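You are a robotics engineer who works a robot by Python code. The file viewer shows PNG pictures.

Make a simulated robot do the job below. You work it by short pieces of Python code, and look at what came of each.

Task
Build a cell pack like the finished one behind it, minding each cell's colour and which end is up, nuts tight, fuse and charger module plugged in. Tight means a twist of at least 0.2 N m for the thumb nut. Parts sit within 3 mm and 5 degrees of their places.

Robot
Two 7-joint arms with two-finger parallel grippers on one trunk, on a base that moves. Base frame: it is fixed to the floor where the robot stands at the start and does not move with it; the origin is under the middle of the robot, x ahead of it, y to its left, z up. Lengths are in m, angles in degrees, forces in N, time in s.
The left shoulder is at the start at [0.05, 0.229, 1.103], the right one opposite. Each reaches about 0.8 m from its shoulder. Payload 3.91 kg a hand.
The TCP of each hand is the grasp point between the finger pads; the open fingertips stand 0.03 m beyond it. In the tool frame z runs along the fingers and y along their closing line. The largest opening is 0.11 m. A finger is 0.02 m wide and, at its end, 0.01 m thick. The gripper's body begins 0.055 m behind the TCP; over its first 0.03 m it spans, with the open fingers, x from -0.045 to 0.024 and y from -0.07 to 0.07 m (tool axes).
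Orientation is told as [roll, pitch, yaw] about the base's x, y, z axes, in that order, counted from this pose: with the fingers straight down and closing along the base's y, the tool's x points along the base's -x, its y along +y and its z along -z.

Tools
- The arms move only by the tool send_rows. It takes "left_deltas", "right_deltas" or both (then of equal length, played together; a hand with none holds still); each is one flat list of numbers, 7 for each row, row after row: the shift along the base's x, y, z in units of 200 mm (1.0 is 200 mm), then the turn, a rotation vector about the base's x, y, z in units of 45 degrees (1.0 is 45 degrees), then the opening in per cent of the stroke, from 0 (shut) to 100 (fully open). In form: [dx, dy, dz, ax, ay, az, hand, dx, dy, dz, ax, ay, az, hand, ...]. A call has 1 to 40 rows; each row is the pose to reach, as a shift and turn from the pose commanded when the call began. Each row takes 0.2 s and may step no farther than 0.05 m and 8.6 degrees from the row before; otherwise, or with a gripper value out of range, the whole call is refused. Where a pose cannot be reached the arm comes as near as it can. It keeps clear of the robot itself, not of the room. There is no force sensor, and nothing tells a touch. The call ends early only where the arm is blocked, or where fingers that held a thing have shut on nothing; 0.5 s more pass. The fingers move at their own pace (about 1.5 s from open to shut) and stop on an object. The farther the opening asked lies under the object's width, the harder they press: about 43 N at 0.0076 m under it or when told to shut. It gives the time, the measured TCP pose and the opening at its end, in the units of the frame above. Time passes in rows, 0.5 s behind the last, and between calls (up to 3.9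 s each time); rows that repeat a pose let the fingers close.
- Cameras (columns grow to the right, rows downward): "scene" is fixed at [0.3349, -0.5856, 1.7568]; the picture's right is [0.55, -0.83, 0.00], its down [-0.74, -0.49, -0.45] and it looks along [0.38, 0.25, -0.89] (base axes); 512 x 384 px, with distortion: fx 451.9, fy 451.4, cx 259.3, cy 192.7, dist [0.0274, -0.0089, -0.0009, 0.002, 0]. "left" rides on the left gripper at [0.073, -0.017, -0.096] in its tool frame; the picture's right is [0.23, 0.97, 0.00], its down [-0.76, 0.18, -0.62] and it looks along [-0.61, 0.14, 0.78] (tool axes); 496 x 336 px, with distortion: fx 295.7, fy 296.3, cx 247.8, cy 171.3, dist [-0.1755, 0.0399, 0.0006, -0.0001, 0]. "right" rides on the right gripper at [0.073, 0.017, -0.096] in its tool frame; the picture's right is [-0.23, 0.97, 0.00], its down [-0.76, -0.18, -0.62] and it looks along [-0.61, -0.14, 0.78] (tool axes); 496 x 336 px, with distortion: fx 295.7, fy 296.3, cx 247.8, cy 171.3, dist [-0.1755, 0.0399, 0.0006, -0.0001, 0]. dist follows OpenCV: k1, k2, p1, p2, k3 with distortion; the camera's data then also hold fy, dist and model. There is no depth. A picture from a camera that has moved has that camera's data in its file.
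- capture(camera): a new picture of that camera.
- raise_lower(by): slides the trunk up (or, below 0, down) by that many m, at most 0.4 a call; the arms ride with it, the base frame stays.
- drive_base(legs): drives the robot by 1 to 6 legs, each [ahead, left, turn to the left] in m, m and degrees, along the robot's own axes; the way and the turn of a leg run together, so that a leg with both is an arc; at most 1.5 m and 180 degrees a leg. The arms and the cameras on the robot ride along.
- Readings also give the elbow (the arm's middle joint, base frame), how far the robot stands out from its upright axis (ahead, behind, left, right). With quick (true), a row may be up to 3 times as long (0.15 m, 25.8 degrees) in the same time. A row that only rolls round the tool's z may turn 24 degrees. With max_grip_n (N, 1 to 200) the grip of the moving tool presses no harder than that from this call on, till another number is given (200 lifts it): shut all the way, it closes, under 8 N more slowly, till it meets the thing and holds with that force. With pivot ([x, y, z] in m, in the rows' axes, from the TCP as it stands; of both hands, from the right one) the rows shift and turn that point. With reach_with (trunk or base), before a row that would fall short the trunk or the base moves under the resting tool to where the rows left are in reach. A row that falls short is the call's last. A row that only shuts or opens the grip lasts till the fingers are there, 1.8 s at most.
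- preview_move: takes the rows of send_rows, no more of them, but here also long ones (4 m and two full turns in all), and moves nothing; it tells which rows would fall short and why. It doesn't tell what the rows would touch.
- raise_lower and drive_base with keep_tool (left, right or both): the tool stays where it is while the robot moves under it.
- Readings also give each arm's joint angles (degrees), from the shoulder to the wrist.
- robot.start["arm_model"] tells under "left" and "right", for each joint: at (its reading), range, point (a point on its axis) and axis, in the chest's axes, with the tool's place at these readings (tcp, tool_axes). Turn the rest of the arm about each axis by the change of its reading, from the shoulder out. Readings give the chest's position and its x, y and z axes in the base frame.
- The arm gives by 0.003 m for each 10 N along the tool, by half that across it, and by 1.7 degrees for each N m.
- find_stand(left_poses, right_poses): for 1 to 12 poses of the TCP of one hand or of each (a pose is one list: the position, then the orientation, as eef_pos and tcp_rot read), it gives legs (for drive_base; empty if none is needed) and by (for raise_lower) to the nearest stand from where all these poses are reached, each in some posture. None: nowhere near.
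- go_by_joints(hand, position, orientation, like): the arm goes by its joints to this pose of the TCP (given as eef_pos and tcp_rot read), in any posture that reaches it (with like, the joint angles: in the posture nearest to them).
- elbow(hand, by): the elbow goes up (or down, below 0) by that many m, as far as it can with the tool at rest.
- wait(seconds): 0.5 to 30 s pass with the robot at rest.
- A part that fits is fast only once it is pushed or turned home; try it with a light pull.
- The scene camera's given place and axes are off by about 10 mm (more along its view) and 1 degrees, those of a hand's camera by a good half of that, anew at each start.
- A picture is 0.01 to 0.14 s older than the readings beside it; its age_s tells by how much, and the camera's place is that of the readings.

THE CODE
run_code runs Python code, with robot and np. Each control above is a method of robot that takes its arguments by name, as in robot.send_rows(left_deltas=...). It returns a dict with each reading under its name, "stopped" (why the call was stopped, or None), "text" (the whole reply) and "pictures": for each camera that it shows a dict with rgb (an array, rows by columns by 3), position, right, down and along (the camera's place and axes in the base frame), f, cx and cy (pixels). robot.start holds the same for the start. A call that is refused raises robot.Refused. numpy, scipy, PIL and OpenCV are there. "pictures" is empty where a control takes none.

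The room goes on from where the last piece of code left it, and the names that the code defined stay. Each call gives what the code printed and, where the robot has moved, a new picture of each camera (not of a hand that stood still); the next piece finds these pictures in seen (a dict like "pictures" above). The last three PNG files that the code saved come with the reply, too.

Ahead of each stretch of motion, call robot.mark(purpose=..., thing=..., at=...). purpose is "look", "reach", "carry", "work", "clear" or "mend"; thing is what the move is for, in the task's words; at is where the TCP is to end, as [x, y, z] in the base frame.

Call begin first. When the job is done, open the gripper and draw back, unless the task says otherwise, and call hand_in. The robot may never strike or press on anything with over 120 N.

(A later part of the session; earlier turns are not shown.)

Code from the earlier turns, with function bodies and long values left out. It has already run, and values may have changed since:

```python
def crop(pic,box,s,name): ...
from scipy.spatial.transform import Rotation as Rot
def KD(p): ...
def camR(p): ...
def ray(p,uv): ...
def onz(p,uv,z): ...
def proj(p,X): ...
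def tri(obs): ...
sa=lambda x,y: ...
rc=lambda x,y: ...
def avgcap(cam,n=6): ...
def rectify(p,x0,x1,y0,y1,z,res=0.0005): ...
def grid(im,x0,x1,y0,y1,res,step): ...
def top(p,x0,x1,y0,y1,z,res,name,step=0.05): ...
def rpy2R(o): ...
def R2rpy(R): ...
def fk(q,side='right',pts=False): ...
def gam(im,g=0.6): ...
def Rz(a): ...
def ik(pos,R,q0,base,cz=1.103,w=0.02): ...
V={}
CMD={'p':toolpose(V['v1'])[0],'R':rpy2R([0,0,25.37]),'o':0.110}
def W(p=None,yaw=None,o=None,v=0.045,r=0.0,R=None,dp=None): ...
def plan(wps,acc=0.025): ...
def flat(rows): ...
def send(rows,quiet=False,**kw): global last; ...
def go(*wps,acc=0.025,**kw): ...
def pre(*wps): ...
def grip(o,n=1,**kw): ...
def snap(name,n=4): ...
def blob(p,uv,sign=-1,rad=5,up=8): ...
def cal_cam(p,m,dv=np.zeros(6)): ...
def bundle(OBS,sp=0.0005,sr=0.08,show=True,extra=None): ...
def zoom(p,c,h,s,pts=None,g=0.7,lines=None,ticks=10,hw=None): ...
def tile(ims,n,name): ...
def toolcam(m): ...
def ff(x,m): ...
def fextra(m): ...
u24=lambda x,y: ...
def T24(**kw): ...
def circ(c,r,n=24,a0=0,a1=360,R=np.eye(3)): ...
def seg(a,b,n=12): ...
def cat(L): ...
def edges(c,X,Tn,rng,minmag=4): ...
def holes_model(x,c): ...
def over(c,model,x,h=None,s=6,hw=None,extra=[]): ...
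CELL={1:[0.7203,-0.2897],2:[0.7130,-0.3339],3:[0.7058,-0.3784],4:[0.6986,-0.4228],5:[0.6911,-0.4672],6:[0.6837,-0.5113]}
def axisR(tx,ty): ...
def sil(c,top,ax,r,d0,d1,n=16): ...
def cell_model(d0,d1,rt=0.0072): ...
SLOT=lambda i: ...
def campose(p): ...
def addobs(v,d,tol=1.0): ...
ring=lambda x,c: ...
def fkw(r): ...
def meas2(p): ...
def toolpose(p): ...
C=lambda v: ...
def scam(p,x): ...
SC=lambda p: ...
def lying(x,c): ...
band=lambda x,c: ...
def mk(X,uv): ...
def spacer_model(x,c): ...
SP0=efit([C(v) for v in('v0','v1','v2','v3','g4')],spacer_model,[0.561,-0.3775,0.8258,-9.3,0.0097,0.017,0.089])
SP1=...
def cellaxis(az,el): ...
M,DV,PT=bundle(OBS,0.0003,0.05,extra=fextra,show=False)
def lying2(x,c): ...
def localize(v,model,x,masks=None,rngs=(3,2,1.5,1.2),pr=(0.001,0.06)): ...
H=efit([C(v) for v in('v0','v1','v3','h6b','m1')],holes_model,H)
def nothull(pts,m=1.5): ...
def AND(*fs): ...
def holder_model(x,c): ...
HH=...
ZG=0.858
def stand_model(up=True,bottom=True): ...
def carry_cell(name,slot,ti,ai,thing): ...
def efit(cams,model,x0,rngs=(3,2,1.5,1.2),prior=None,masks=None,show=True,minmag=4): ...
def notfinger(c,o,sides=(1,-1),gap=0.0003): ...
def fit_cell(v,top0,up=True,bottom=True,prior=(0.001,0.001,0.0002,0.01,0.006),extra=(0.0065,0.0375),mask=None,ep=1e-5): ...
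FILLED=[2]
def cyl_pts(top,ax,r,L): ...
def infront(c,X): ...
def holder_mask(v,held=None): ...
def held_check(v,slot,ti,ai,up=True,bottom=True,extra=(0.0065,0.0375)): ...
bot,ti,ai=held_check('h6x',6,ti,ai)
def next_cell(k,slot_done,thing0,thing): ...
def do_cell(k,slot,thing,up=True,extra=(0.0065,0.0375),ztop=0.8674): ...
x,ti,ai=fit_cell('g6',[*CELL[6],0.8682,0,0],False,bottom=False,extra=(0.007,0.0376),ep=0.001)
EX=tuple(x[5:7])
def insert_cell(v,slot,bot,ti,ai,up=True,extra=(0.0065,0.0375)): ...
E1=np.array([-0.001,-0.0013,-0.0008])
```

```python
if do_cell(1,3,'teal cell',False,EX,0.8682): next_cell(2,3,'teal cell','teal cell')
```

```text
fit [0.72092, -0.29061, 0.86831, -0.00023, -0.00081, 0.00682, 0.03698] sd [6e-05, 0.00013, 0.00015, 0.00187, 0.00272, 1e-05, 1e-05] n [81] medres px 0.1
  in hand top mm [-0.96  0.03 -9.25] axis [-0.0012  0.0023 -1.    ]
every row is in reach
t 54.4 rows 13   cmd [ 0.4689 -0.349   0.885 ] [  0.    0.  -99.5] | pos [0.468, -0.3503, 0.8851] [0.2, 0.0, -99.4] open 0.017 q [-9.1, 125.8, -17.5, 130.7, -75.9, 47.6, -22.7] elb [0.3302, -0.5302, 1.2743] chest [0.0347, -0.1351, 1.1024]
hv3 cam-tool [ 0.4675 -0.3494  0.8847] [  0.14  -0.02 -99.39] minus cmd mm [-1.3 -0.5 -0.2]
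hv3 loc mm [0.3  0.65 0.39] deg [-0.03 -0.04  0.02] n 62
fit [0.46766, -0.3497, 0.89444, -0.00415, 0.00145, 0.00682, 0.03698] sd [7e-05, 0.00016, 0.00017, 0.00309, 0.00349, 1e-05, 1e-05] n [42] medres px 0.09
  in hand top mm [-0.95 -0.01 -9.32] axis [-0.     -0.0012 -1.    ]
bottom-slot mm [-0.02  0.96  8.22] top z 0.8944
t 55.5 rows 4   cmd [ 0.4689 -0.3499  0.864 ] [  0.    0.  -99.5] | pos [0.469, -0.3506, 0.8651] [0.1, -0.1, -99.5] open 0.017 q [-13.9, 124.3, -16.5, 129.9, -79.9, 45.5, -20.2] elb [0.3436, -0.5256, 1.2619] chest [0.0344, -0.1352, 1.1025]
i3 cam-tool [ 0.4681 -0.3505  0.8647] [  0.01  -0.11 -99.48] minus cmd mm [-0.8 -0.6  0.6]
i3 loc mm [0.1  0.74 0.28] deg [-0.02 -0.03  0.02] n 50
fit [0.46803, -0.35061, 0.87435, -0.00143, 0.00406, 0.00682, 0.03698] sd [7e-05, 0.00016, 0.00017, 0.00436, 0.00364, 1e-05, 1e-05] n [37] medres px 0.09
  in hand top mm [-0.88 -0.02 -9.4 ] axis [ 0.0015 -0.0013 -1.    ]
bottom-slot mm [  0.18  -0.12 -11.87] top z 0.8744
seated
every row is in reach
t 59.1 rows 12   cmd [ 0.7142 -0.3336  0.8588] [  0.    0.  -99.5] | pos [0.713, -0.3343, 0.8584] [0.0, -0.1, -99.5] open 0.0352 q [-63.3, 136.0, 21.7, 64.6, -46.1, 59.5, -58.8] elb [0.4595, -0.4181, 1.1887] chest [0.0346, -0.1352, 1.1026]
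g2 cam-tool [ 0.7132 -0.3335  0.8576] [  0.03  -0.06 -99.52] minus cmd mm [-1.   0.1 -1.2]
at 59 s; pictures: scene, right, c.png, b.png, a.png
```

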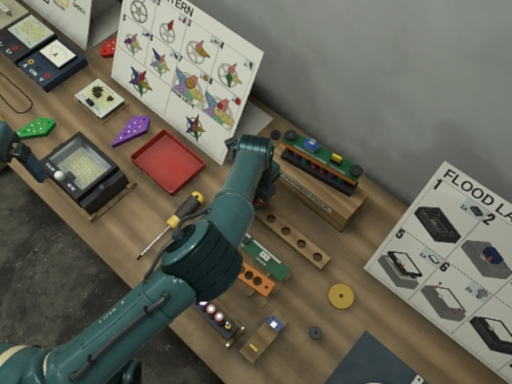

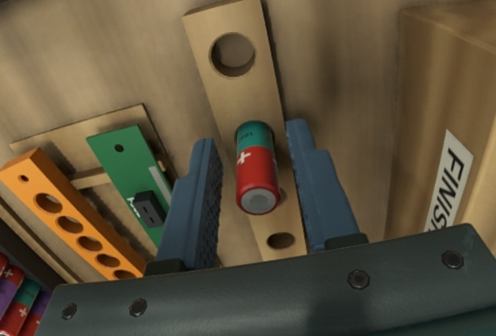

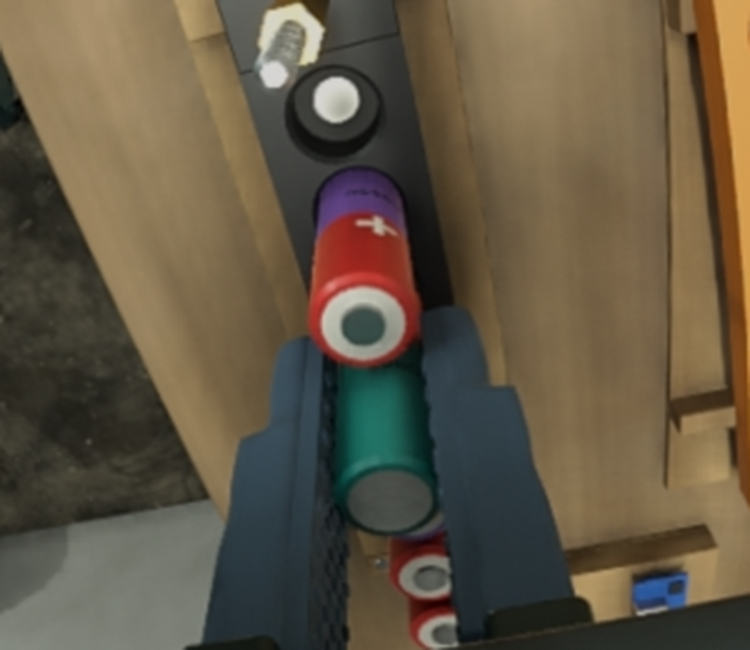

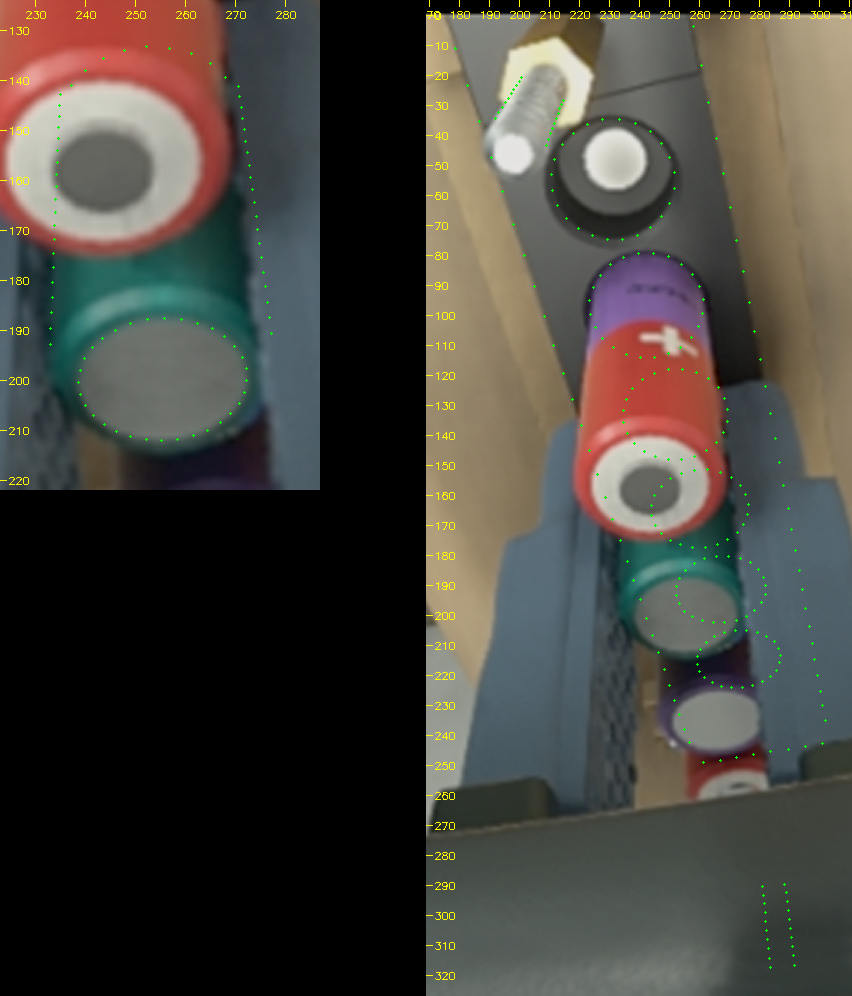

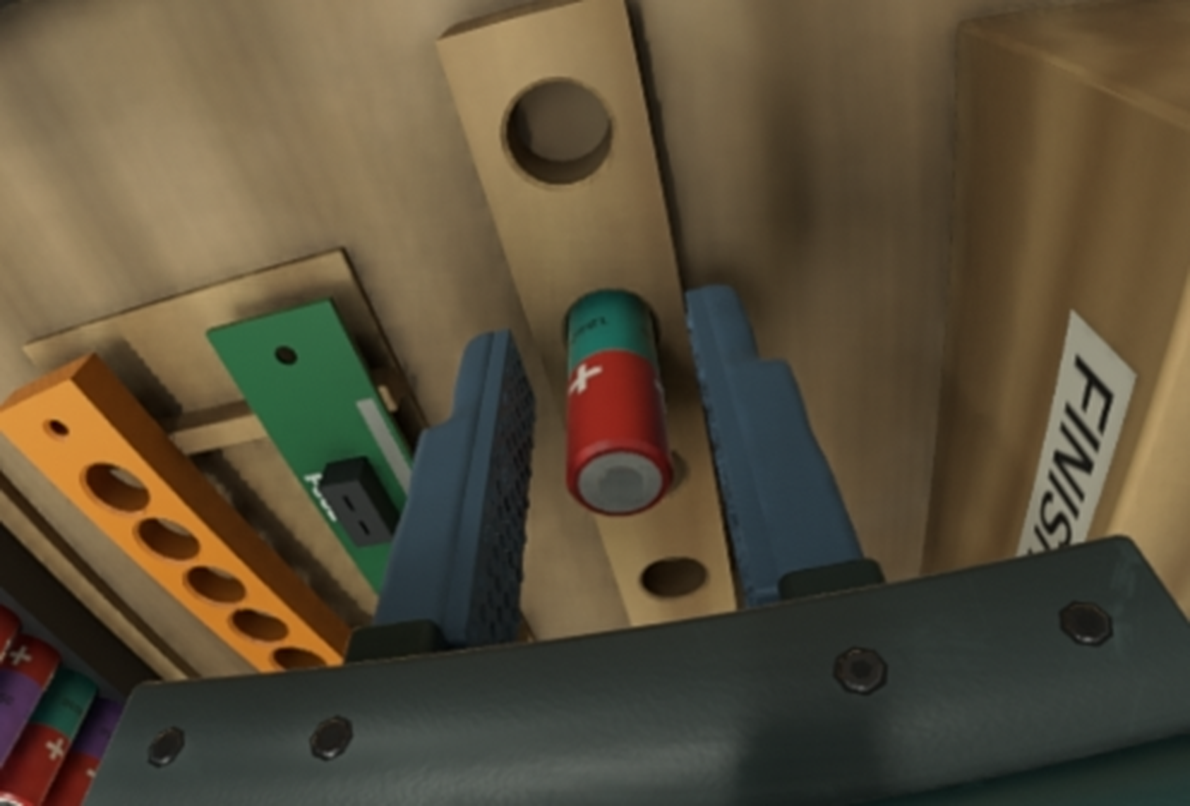

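```python
E0=np.array([-0.0008,-0.0002,-0.0002])
if do_cell(2,1,'teal cell'):
    FILLED.append(1)
    robot.mark(purpose='clear',thing='teal cell',at=(CMD['p']+[0,0,0.07]).tolist())
    grip(0.035,quiet=True)
    c=np.r_[SP1[:2],0]-E0
    w=[W([*CMD['p'][:2],0.92],v=0.035),W([*CMD['p'][:2],0.945],r=0.025),W(c+[0,0,0.93],-90+SP1[3],o=0.048)]
    if 'every row' in pre(*w)['text']:
        robot.mark(purpose='reach',thing='orange cell spacer',at=[*SP1[:2],0.838])
        go(*w,acc=0.02); p=snap('s0'); crop(p,(0,0,496,336),2.4,'a.png')
```

```text
fit [0.71394, -0.335, 0.86734, -0.00215, -0.00796, 0.0065, 0.0375] sd [6e-05, 0.00014, 0.00016, 0.00204, 0.00347, 1e-05, 1e-05] n [70] medres px 0.14
  in hand top mm [-1.32  0.95 -9.71] axis [-0.0093 -0.0002 -1.    ]
every row is in reach
t 63.0 rows 13   cmd [ 0.476  -0.3064  0.8837] [  0.    0.  -99.5] | pos [0.4759, -0.3051, 0.8819] [0.1, -0.1, -99.5] open 0.0169 q [-22.1, 130.1, -3.5, 129.2, -74.0, 45.4, -15.5] elb [0.3656, -0.4936, 1.2792] chest [0.0345, -0.1351, 1.1026]
hv1 cam-tool [ 0.4755 -0.3053  0.8821] [  0.1   -0.03 -99.48] minus cmd mm [-0.5  1.2 -1.6]
hv1 loc mm [-0.3   0.56 -0.1 ] deg [0. 0. 0.] n 18
fit [0.47541, -0.30567, 0.89142, -0.00134, -0.00681, 0.0065, 0.0375] sd [8e-05, 0.00015, 0.00018, 0.0023, 0.00307, 1e-05, 1e-05] n [39] medres px 0.2
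  in hand top mm [-0.93  0.35 -9.4 ] axis [-0.0073  0.0015 -1.    ]
bottom-slot mm [0.29 2.12 5.2 ] top z 0.8914
check hover
at 63 s; pictures: scene, right, b.png, c.png
```

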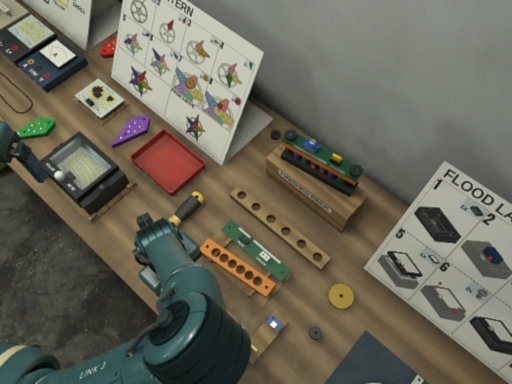

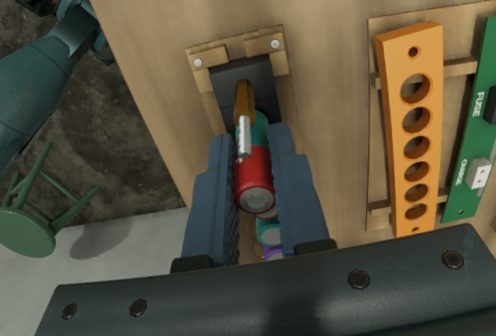

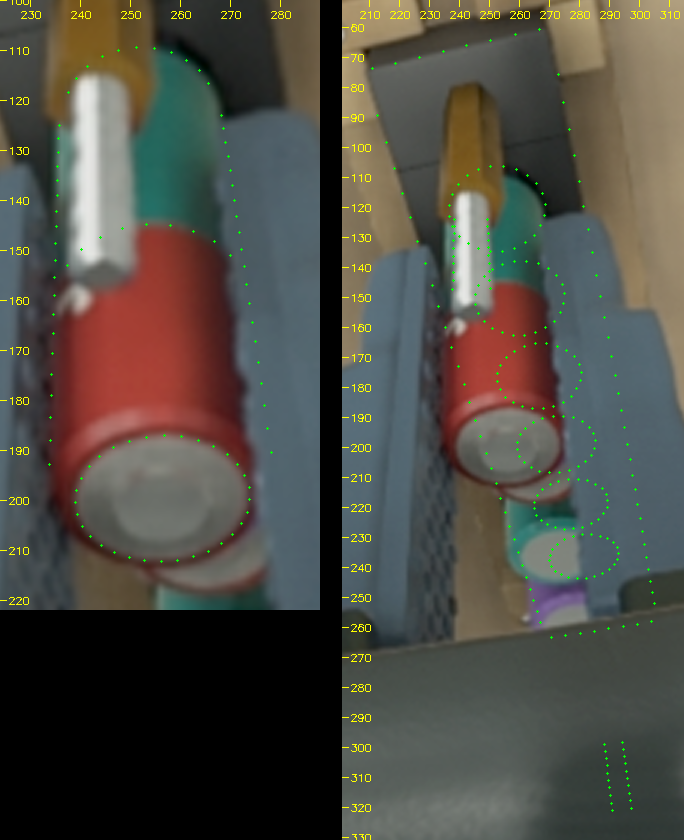

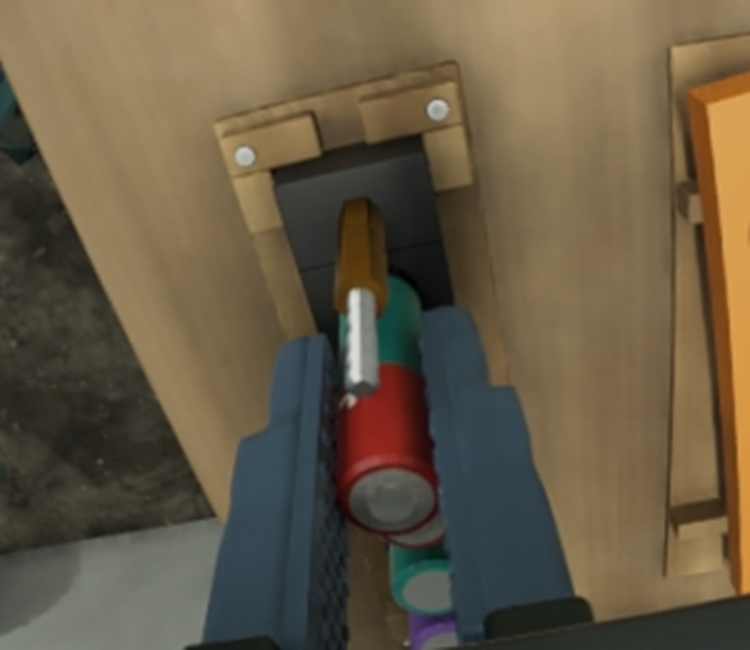

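```python
bot,ti,ai=do_cell.st
if insert_cell('i1',1,bot-[0.0001,0.0003,0],ti,ai):
    FILLED.append(1)
    robot.mark(purpose='clear',thing='teal cell',at=(CMD['p']+[0,0,0.07]).tolist())
    grip(0.035,quiet=True)
    c=np.r_[SP1[:2],0]-E0
    w=[W([*CMD['p'][:2],0.92],v=0.035),W([*CMD['p'][:2],0.945],r=0.025),W(c+[0,0,0.925],-90+SP1[3],o=0.048)]
    if 'every row' in pre(*w)['text']:
        robot.mark(purpose='reach',thing='orange cell spacer',at=[*SP1[:2],0.838])
        go(*w,acc=0.02); p=snap('s0'); crop(p,(0,0,496,336),2.4,'a.png')
```

```text
t 64.1 rows 4   cmd [ 0.4758 -0.3082  0.8651] [  0.    0.  -99.5] | pos [0.4758, -0.3071, 0.8643] [0.1, 0.3, -99.4] open 0.0169 q [-25.6, 129.6, -3.7, 128.7, -77.3, 42.7, -13.9] elb [0.3749, -0.4936, 1.2729] chest [0.0345, -0.1348, 1.1026]
i1 cam-tool [ 0.4755 -0.3071  0.8644] [  0.13   0.33 -99.39] minus cmd mm [-0.3  1.1 -0.7]
i1 loc mm [-0.21  0.64 -0.04] deg [ 0.  0. -0.] n 16
fit [0.4753, -0.30746, 0.87357, -0.00287, -0.01359, 0.0065, 0.0375] sd [8e-05, 0.00017, 0.00017, 0.00439, 0.00375, 1e-05, 1e-05] n [26] medres px 0.23
  in hand top mm [-0.95  0.17 -9.23] axis [-0.0081  0.0016 -1.    ]
bottom-slot mm [  0.28   0.76 -12.65] top z 0.8736
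seated
every row is in reach
t 66.5 rows 7   cmd [ 0.5703 -0.3777  0.9252] [  0.     0.   -92.38] | pos [0.5704, -0.3796, 0.9238] [-0.2, 0.3, -92.2] open 0.0474 q [-16.3, 120.8, -4.9, 106.6, -64.6, 61.6, -49.3] elb [0.3513, -0.5355, 1.2506] chest [0.0352, -0.1351, 1.1039]
s0 cam-tool [ 0.5701 -0.3787  0.9233] [ -0.24   0.29 -92.11] minus cmd mm [-0.2 -1.  -1.9]
at 67 s; pictures: scene, right, b.png, a.png
```

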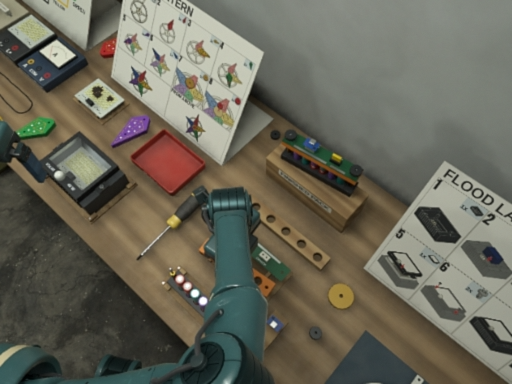

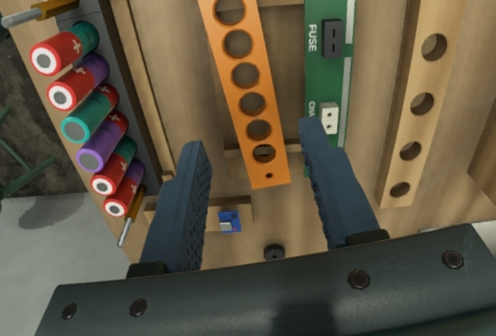

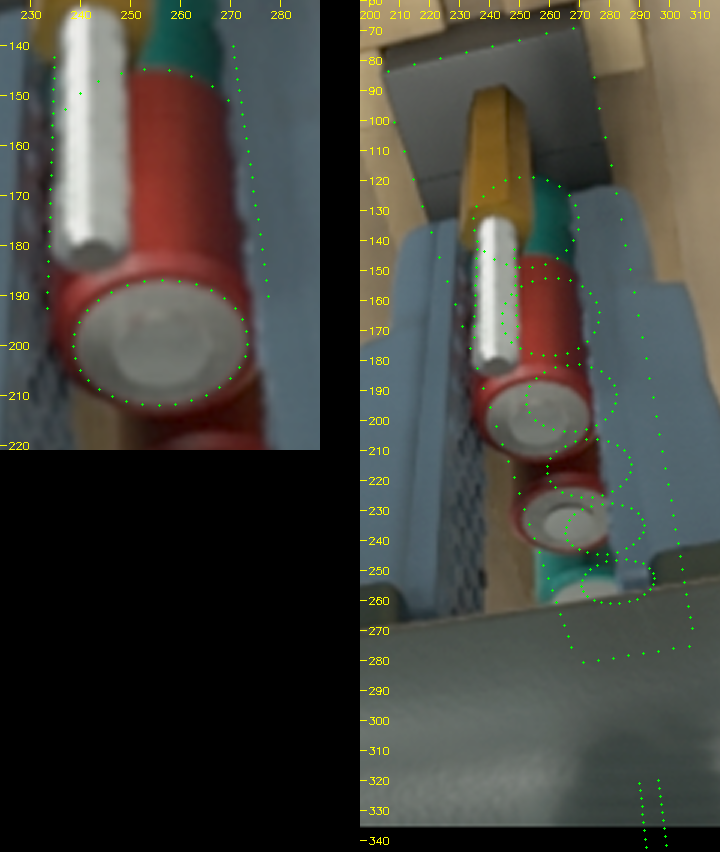

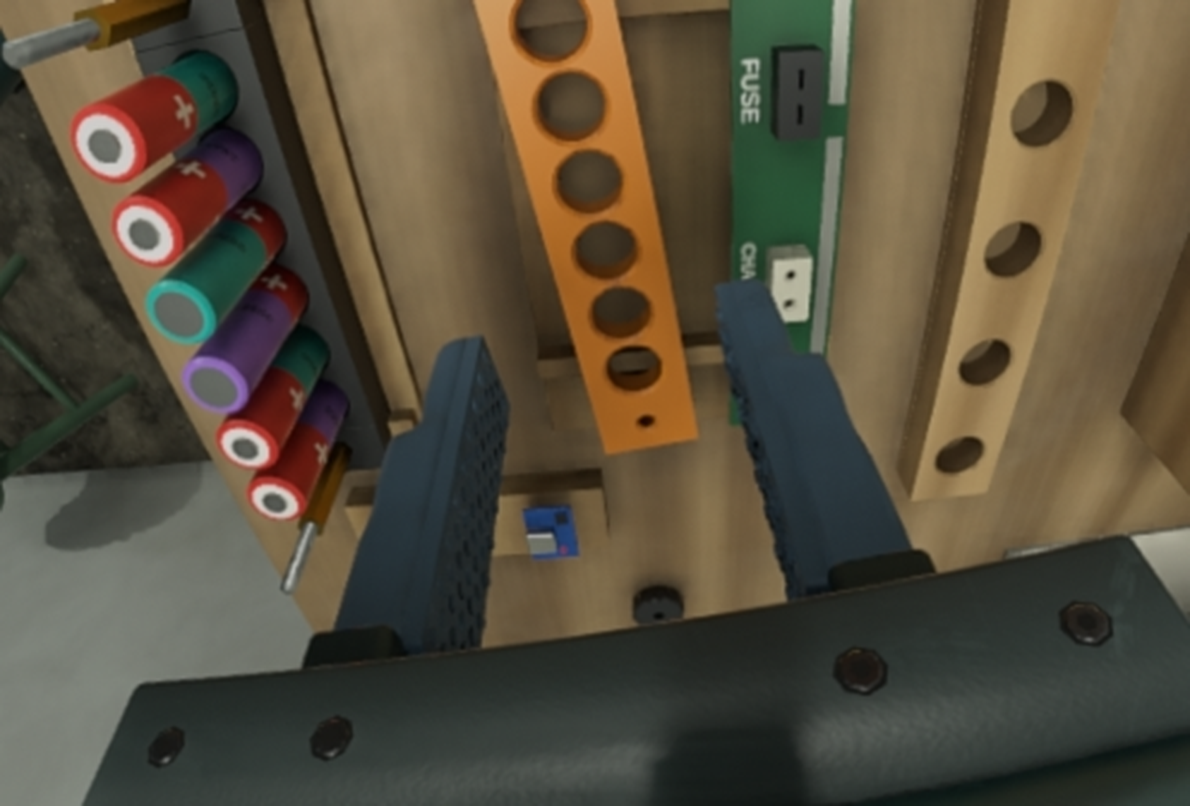

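```python
def rect(ctr,B,w,l,z,nl=30,ns=8,m=0.05):
    cs_=[ctr+B@[a*w,b*l,z] for a,b in((1,1),(1,-1),(-1,-1),(-1,1))]
    return [seg(cs_[i]*(1-m)+cs_[(i+1)%4]*m,cs_[i]*m+cs_[(i+1)%4]*(1-m),nl if i%2==0 else ns) for i in range(4)]
def board_model(x,c):
    B=Rz(x[3]); return cat([circ(x[:3]+B@[0,s*0.078,0],x[4],12) for s in(1,-1)]+rect(x[:3],B,x[5],x[6],0))
fm=lambda v:notfinger(None,V[v]['r']['right_opening'])
vs=['v1','v2','v3','g4','h6b']
BD=efit([C(v) for v in vs],board_model,[*(PT['gh_l']+PT['gh_r'])/2,-9.5,0.0028,0.017,0.089],masks=[fm(v) for v in vs])
both=lambda x,c:cat([board_model(BD,c),spacer_model(SP1,c)])
vs2=['g3','g5','g6','g1','g2','s0','hv1','h6x']
for it in range(2):
    for v in vs2: localize(v,both,None,masks=[fm(v)],pr=(0.0004,0.04))
    vv=vs2+['h6b','m1']
    SP1=efit([C(v) for v in vv],spacer_model,SP1,masks=[fm(v) for v in vv],rngs=(2,1.5,1.2))
    BD=efit([C(v) for v in vs+vs2],board_model,BD,masks=[fm(v) for v in vs+vs2],rngs=(2,1.5,1.2))
c=C('s0')
TOPS={}
for k in range(1,7):
    z=0.8742 if k in(3,4) else 0.8734; rr=0.0068 if k in(3,4) else 0.0071
    x=efit([c],lambda x,c:circ([x[0],x[1],z],rr,32),SLOT(k)[:2],rngs=(2,1.5,1),show=False); TOPS[k]=np.r_[x,z,rr]; print(k,np.round((x-SLOT(k)[:2])*1000,2),end=' ')
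tile([over(c,both,None,s=4),over(c,holder_model,HH,s=4)],2,'b.png')
# spacer thickness
def sp_low(x,c): return cat([rect(SP1[:3],Rz(SP1[3]),SP1[5],SP1[6],-x[0])[0]])
efit([C(v) for v in('g3','g5','g2')],sp_low,[0.012],masks=[fm(v) for v in('g3','g5','g2')])
err=c['tool'][0]-CMD['p']; print('err',err*1000, R2rpy(c['tool'][1]))
G=np.r_[SP1[:2],0.839]
go(W(G-err*0.7,-90+SP1[3]-0.15,v=0.03),acc=0.02); p=snap('s1'); crop(p,(0,0,496,336),2.4,'a.png')
localize('s1',both,None,masks=[fm('s1')],pr=(0.0004,0.04)); t,R=C('s1')['tool']; print(R.T@(SP1[:3]-t)*1000,R2rpy(R))
```

```text
fit [0.62594, -0.38857, 0.81618, -9.44822, 0.00243, 0.0163, 0.08868] sd [4e-05, 6e-05, 6e-05, 0.03948, 7e-05, 3e-05, 8e-05] n [91, 77, 57, 47, 35] medres px 0.21
g3 loc mm [ 0.16 -0.07  0.41] deg [0.04 0.03 0.03] n 228
g5 loc mm [-0.08  0.23  0.4 ] deg [0.02 0.03 0.01] n 136
g6 loc mm [0.25 0.37 0.49] deg [ 0.01  0.02 -0.  ] n 69
g1 loc mm [-0.18 -0.19 -0.05] deg [-0.01 -0.02 -0.01] n 115
g2 loc mm [-0.19  0.07  0.42] deg [ 0.01  0.   -0.  ] n 180
s0 loc mm [ 0.37 -0.29  0.71] deg [ 0.01 -0.02  0.05] n 234
hv1 loc mm [-0.44  0.    0.78] deg [-0.02 -0.03  0.03] n 262
h6x loc mm [0.14 0.15 0.57] deg [ 0.01 -0.03  0.  ] n 123
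fit [0.5696, -0.37796, 0.82548, -2.4381, 0.00937, 0.01711, 0.0891] sd [1e-05, 1e-05, 2e-05, 0.01466, 1e-05, 2e-05, 4e-05] n [177, 81, 31, 86, 146, 199, 218, 103, 96, 163] medres px 0.21
fit [0.62587, -0.38854, 0.81609, -9.47928, 0.00231, 0.01628, 0.08887] sd [2e-05, 3e-05, 3e-05, 0.0204, 4e-05, 2e-05, 3e-05] n [91, 77, 57, 47, 32, 50, 54, 38, 26, 34, 34, 45, 20] medres px 0.14
g3 loc mm [ 0.25 -0.03  0.48] deg [0.03 0.02 0.04] n 228
g5 loc mm [-0.18  0.14  0.31] deg [ 0.02  0.03 -0.  ] n 135
g6 loc mm [0.18 0.34 0.45] deg [ 0.    0.02 -0.01] n 68
g1 loc mm [-0.07 -0.16 -0.07] deg [-0.02 -0.01 -0.  ] n 112
g2 loc mm [-0.17  0.08  0.36] deg [0.   0.   0.02] n 179
s0 loc mm [ 0.4  -0.41  0.43] deg [-0.01 -0.01  0.02] n 235
hv1 loc mm [-0.29 -0.12  0.65] deg [-0.03 -0.01  0.01] n 263
h6x loc mm [0.2  0.06 0.43] deg [ 0.01 -0.02 -0.01] n 123
fit [0.56962, -0.37799, 0.82546, -2.45646, 0.00937, 0.0171, 0.08909] sd [1e-05, 1e-05, 2e-05, 0.01448, 1e-05, 2e-05, 4e-05] n [177, 81, 31, 87, 145, 200, 218, 103, 96, 162] medres px 0.2
fit [0.62586, -0.38854, 0.81606, -9.49808, 0.0023, 0.01627, 0.08889] sd [2e-05, 3e-05, 3e-05, 0.02035, 4e-05, 2e-05, 3e-05] n [90, 77, 57, 47, 32, 50, 55, 37, 25, 34, 34, 45, 20] medres px 0.14
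1 [-0.11 -1.37] 2 [ 0.17 -1.24] 3 [-0.16 -0.99] 4 [-0.27 -1.49] 5 [-0.32 -1.29] 6 [ 0.08 -1.12] fit [0.01183] sd [5e-05] n [27, 15, 21] medres px 0.12
err [ 0.2024 -1.4047 -1.4931] [ -0.2242   0.2807 -92.0894]
t 68.0 rows 5   cmd [ 0.5695 -0.377   0.84  ] [  0.     0.   -92.61] | pos [0.5698, -0.3776, 0.8392] [-0.2, 0.2, -92.6] open 0.0474 q [-33.5, 118.7, -0.4, 105.2, -71.4, 50.0, -45.0] elb [0.3868, -0.5243, 1.2166] chest [0.0352, -0.1351, 1.1039]
s1 cam-tool [ 0.5692 -0.3772  0.8385] [ -0.16   0.21 -92.59] minus cmd mm [-0.3 -0.2 -1.6]
s1 loc mm [ 0.26 -0.47  0.08] deg [-0.03  0.03  0.06] n 206
[-0.3151  0.2403 13.0754] [ -0.1938   0.1848 -92.5258]
at 68 s; pictures: scene, right, b.png, a.png
```

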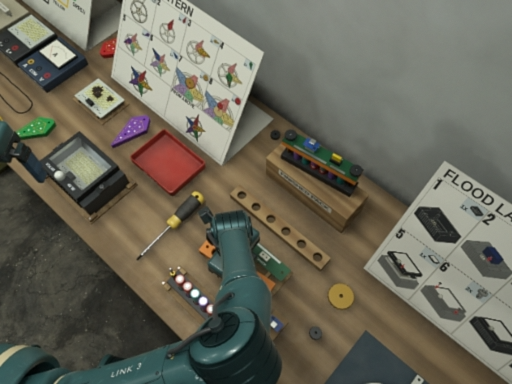

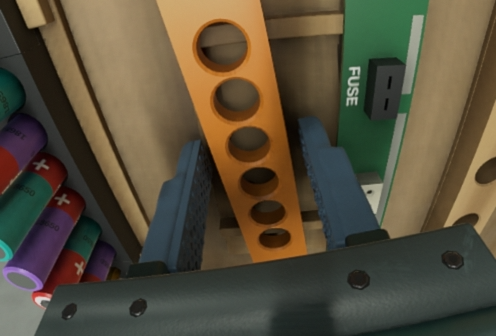

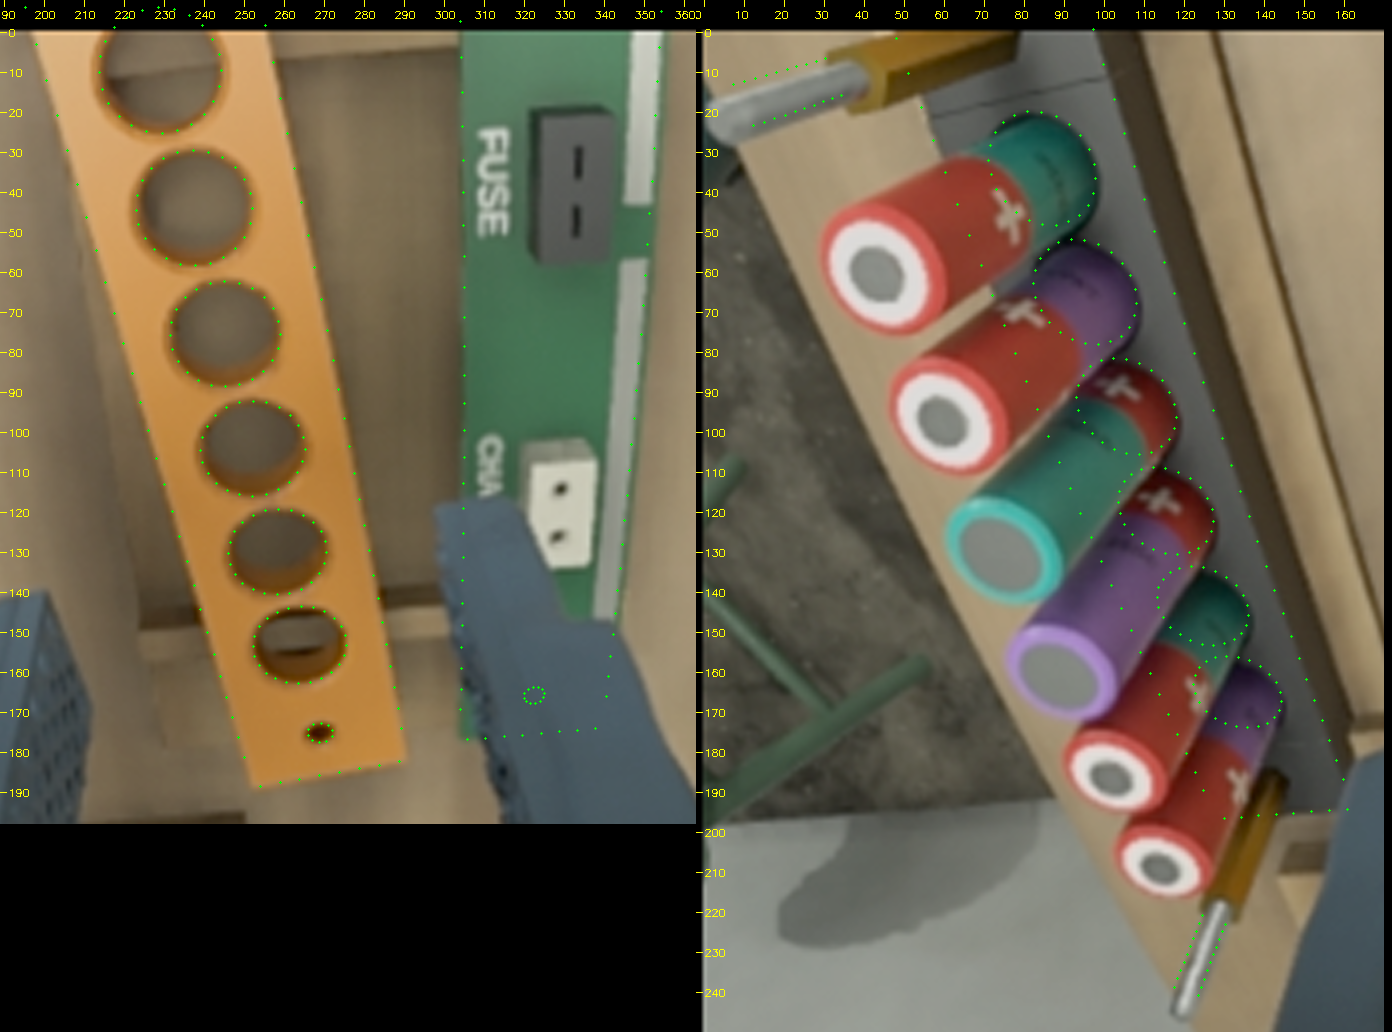

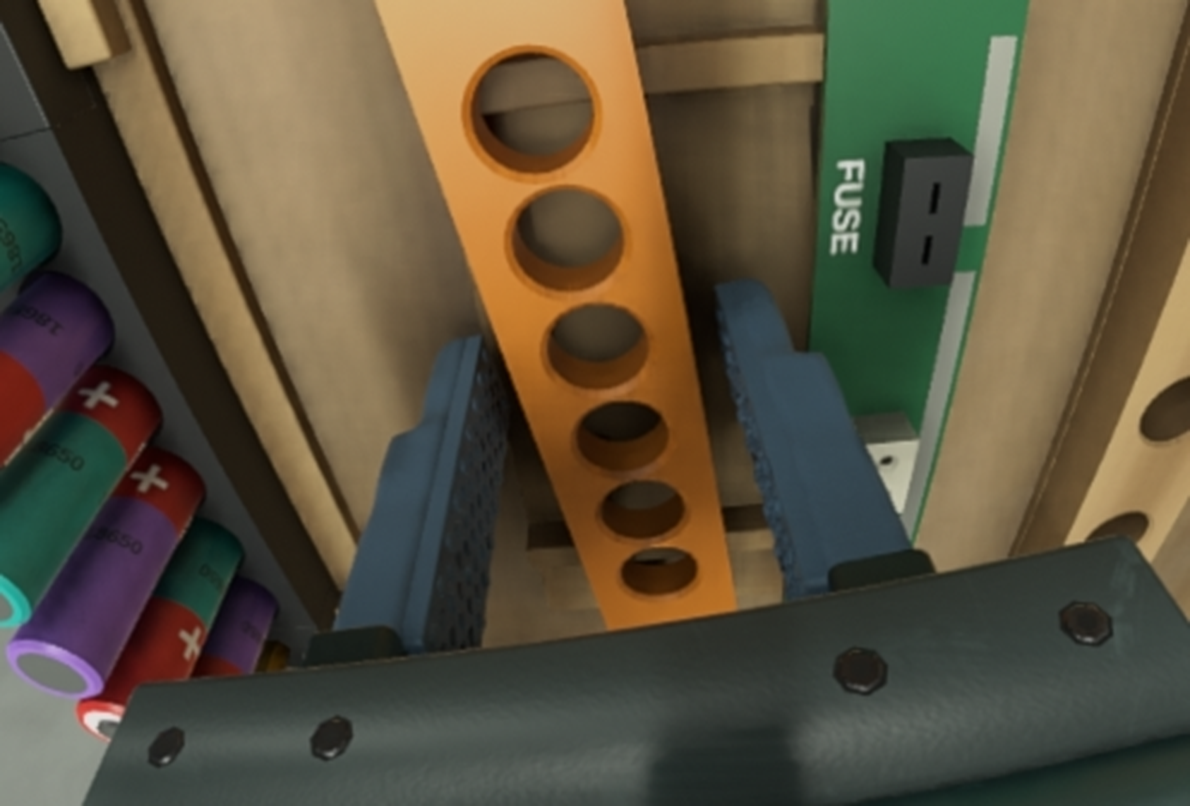

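```python
B95=Rz(-9.5)
def loc2(X): return np.round(B95.T@(np.array(X)-np.r_[HH[:2],0]),4)
print('fixture',[loc2(onz(C('hv1'),(100+a/2.5-0.3,b/2.5-0.3),0.804)) for a,b in((215,122),(457,62))],[loc2(onz(C('m1'),u24(*u),0.804)) for u in((419,217),(1099,73))])
print('plate',[loc2(onz(C('g2'),u24(*u),0.804)) for u in((24,347),(343,250))],[loc2(onz(C('h6x'),u24(889,310),0.804))],loc2(onz(C('g6'),u24(349,290),0.804)))
for uu in [dict(m1=(231,130),v3=(243,489)),dict(m1=(333,94),v3=(193,432)),dict(m1=(381,456),h6b=(911,343),v3=(381,394)),dict(m1=(270,475),h6x=(942,472))]: r_=T24(**uu); print('fuse rack',loc2(r_[0]),r_[1])
```

```text
fixture [array([-0.0288,  0.1005,  0.804 ]), array([0.0284, 0.1006, 0.804 ])] [array([ 0.0282, -0.1003,  0.804 ]), array([0.0277, 0.1017, 0.804 ])]
plate [array([0.0796, 0.0945, 0.804 ]), array([0.1825, 0.0948, 0.804 ])] [array([ 0.0776, -0.0941,  0.804 ])] [ 0.1813 -0.0942  0.804 ]
fuse rack [-0.0151 -0.1635  0.8065] [array([-4.5,  5.6]), array([-3.7, -2. ])]
fuse rack [-0.0136 -0.1196  0.8126] [array([-0.7,  1.2]), array([-0.8, -0.3])]
fuse rack [ 0.0951 -0.1197  0.8118] [array([-0.7, -0. ]), array([ 0.1, -0.4]), array([-0.1, -0.1])]
fuse rack [ 0.094  -0.1534  0.8147] [array([-1.2, -0.5]), array([ 0.4, -1. ])]
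at 68 s; pictures: none, as the robot has not moved
```

```python
ORG=np.r_[HH[:2],0]
def lrect(x,c): # x0,x1,y0,y1,z in the bench frame
    return cat(rect(ORG+B95@[(x[0]+x[1])/2,(x[2]+x[3])/2,x[4]],B95,(x[1]-x[0])/2,(x[3]-x[2])/2,0,max(5,int((x[3]-x[2]+0.004)/0.01)*0+20),12))
def box_pts(ctr,B,w,l,z0,z1,n=5): return np.array([ctr+B@[a*w,b*l,z] for a in(1,-1) for b in np.linspace(-1,1,n) for z in(z0,z1)])
def hullmask(c,X,m=1.5):
    X=infront(c,X); return nothull(proj(c,X),m) if len(X)>2 else (lambda X,uv:np.ones(len(uv),bool))
def infov(c): return lambda X,uv:((X-c['position'])@c['along'])/np.linalg.norm(X-c['position'],axis=1)>0.6
def gmask(v):
    c=C(v); sp=SP0 if v in('v0','v1','v2','v3','g4') else SP1
    return AND(infov(c),fm(v),hullmask(c,box_pts(sp[:3],Rz(sp[3]),0.0172,0.089,0,-0.012,9)),hullmask(c,box_pts(HH[:3],B95,0.017,0.089,0.001,-0.018,9)))
LM={}
allv=['v1','v2','v3','g4','h6b','m1','m2','h6x','g3','g5','g6','g1','g2','s0','hv1','s1']
cs=[C(v) for v in allv]; ms=[gmask(v) for v in allv]
for k,x0 in dict(fix=[-0.0285,0.0283,-0.1005,0.1005,0.804],plate=[0.0785,0.182,-0.0942,0.0946,0.804],frack=[-0.0145,0.095,-0.1535,-0.1196,0.813]).items():
    LM[k]=efit(cs,lrect,x0,masks=ms,minmag=8)
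def lmodel(x,c): return cat([lrect(v,c) for v in LM.values()])
tile([over(C(v),lmodel,None,s=2) for v in('m1','h6x','hv1','g6')],2,'a.png')
def packed(x,c):
    L=[holder_model(np.r_[x[0],x[1],HH[2],x[2],HH[4:]],c)]; X,T=L[0]; return X[144:],T[144:]
vv=['hv1','s0','s1','g1','g2']
x=efit([C(v) for v in vv],packed,[*HH[:2],HH[3]],masks=[AND(infov(C(v)),fm(v)) if v=='hv1' else AND(infov(C(v)),holder_mask(v)) for v in vv]); print((x[:2]-HH[:2])*1000)
for v in vv[:2]:
    x_=efit([C(v)],packed,[*HH[:2],HH[3]],masks=[AND(infov(C(v)),fm(v))],prior=[1,1,0.02]); print(v,(x_[:2]-HH[:2])*1000)
```

```text
fit [-0.02869, 0.02869, -0.1016, 0.10063, 0.80529] sd [7e-05, 4e-05, 9e-05, 6e-05, 7e-05] n [38, 0, 21, 12, 17, 31, 29, 11, 10, 2, 0, 10, 10, 13, 28, 14] medres px 0.21
fit [0.07799, 0.18272, -0.09504, 0.09438, 0.80283] sd [4e-05, 4e-05, 8e-05, 4e-05, 7e-05] n [37, 24, 14, 15, 11, 10, 9, 11, 17, 15, 15, 13, 17, 19, 32, 3] medres px 0.2
fit [-0.01496, 0.09475, -0.15505, -0.11895, 0.81268] sd [6e-05, 3e-05, 7e-05, 5e-05, 4e-05] n [39, 27, 54, 29, 31, 61, 59, 32, 0, 47, 32, 0, 0, 31, 0, 0] medres px 0.14
fit [0.4659, -0.36272, -9.67471] sd [4e-05, 5e-05, 0.03276] n [47, 53, 28, 9, 8] medres px 0.22
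[-0.2241 -1.1171]
fit [0.46619, -0.36261, -9.50131] sd [5e-05, 7e-05, 0.01929] n [49] medres px 0.21
hv1 [ 0.0622 -1.0112]
fit [0.46608, -0.36281, -9.50437] sd [5e-05, 5e-05, 0.0189] n [70] medres px 0.16
s0 [-0.0489 -1.2052]
at 68 s; pictures: a.png
```

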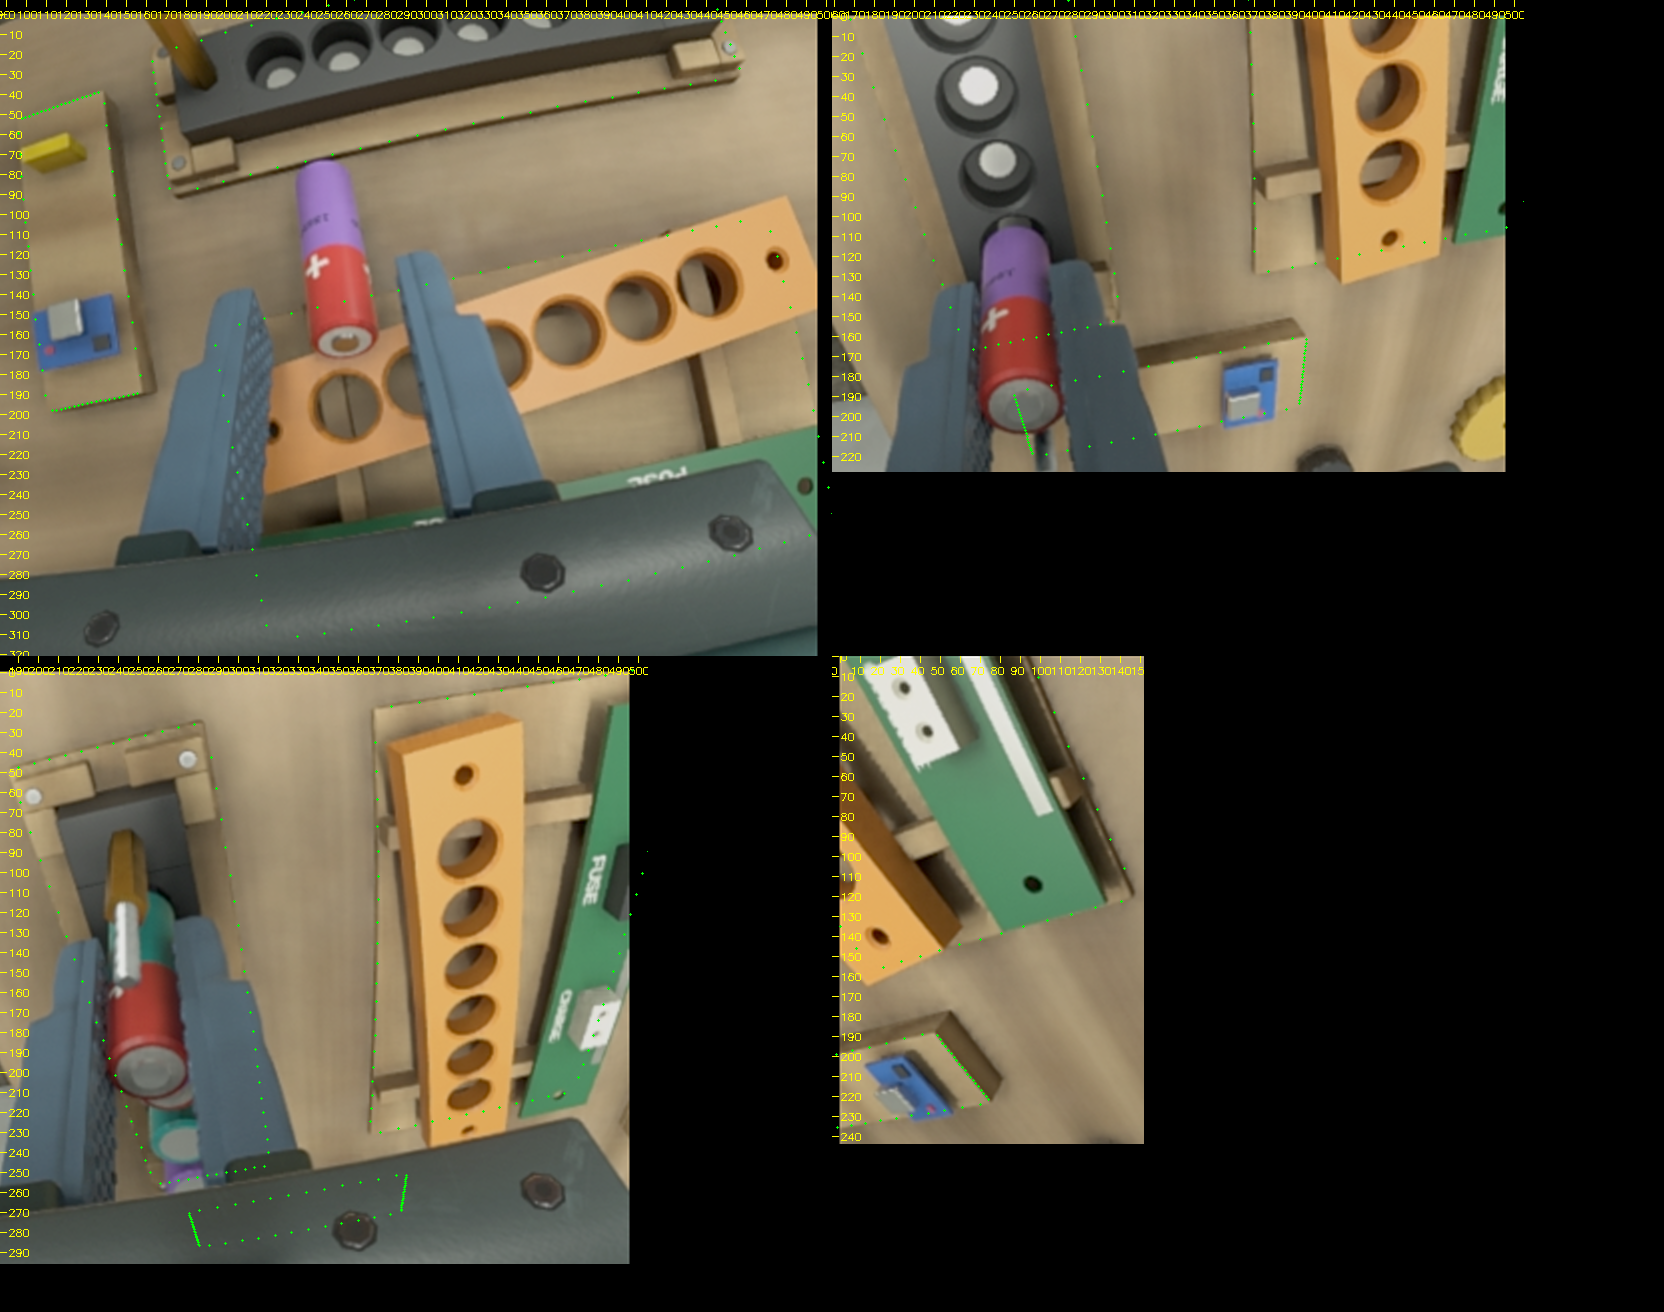

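```python
HH[:2]=[0.4660,-0.3627]; H[:4]=HH[:4]
grip(0.0); snap('s2')
def pose_model(model,x0):
    # x: shift(3), rotvec deg(3) about the part's centre
    def m(x,c):
        X,T=model(x0,c); R=Rot.from_rotvec(x[3:6],degrees=True).as_matrix(); return (X-x0[:3])@R.T+x0[:3]+x[:3],T@R.T
    return m
def fit_held(v,model,x0,p_w,R_w,prior,mask=None,rngs=(3,2,1.5,1.2)):
    c=C(v); xl=np.array(x0,float).copy(); xl[:4]=0
    def m(x,c):
        X,T=model(xl,c); R=Rot.from_rotvec(x[3:6],degrees=True).as_matrix()@R_w; return X@R.T+p_w+x[:3],T@R.T
    mk=AND(infov(c),notfinger(None,V[v]['r']['right_opening'],(1,),0.001))
    if mask: mk=AND(mk,mask)
    x=efit([c],m,np.zeros(6),prior=prior,masks=[mk],rngs=rngs); fit_held.m=(m,x)
    return p_w+x[:3],Rot.from_rotvec(x[3:6],degrees=True).as_matrix()@R_w
eul=lambda R:np.round(Rot.from_matrix(R).as_euler('xyz',degrees=True),2)
DV['s2']=np.zeros(6)
pw,Rw=fit_held('s2',spacer_model,SP1,SP1[:3],Rz(SP1[3]),[0.002,0.002,0.0006,0.15,0.3,0.5])
t,R=C('s2')['tool']; pin=R.T@(pw-t); Rin=R.T@Rw; print(pin*1000,eul(Rw))
if 0.03<last['right_opening']<0.036:
    RP=Rz(HH[3])@Rin.T; print(R2rpy(RP)); RP=rpy2R(R2rpy(RP)*[0.5,0.5,1])
    hov=np.r_[HH[:2],0.906]-RP@pin-np.array([-0.0005,0,-0.001])
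    w=[W(dp=[0,0,0.02],v=0.02),W([*CMD['p'][:2],0.936],v=0.04,r=0.035),W([*hov[:2],0.936],R=RP,v=0.04,r=0.015),W(hov,v=0.02)]
    if 'every row' in pre(*w)['text']:
        robot.mark(purpose='carry',thing='orange cell spacer',at=[*hov[:2],0.887])
        go(*w,acc=0.015); p=snap('s3'); crop(p,(0,0,496,336),2.4,'a.png')
```

```text
t 68.5 rows 1   cmd [ 0.5695 -0.377   0.84  ] [  0.     0.   -92.61] | pos [0.57, -0.3778, 0.8395] [-0.1, 0.2, -92.8] open 0.0336 q [-33.4, 118.6, -0.4, 105.1, -71.3, 50.1, -45.0] elb [0.3868, -0.5243, 1.2166] chest [0.0352, -0.135, 1.1038]
s2 cam-tool [ 0.5695 -0.3775  0.8388] [ -0.14   0.25 -92.74] minus cmd mm [-0.  -0.5 -1.3]
fit [-0.00021, 7e-05, -0.00017, 0.14678, 0.13343, -0.08541] sd [2e-05, 5e-05, 9e-05, 0.07421, 0.23841, 0.0282] n [171] medres px 0.1
[-0.5208  0.0052 13.4724] [ 0.14  0.14 -2.54]
[  0.0018   0.1146 -99.6976]
every row is in reach
t 70.6 rows 8   cmd [ 0.4666 -0.3622  0.9205] [  0.     0.06 -99.7 ] | pos [0.4653, -0.3622, 0.921] [-0.1, 0.0, -99.5] open 0.0334 q [1.5, 127.6, -22.2, 131.0, -69.2, 52.8, -29.3] elb [0.299, -0.5385, 1.2849] chest [0.0351, -0.135, 1.1038]
s3 cam-tool [ 0.4646 -0.3621  0.9203] [ -0.16  -0.09 -99.55] minus cmd mm [-1.9  0.1 -0.2]
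at 71 s; pictures: scene, right, a.png
```

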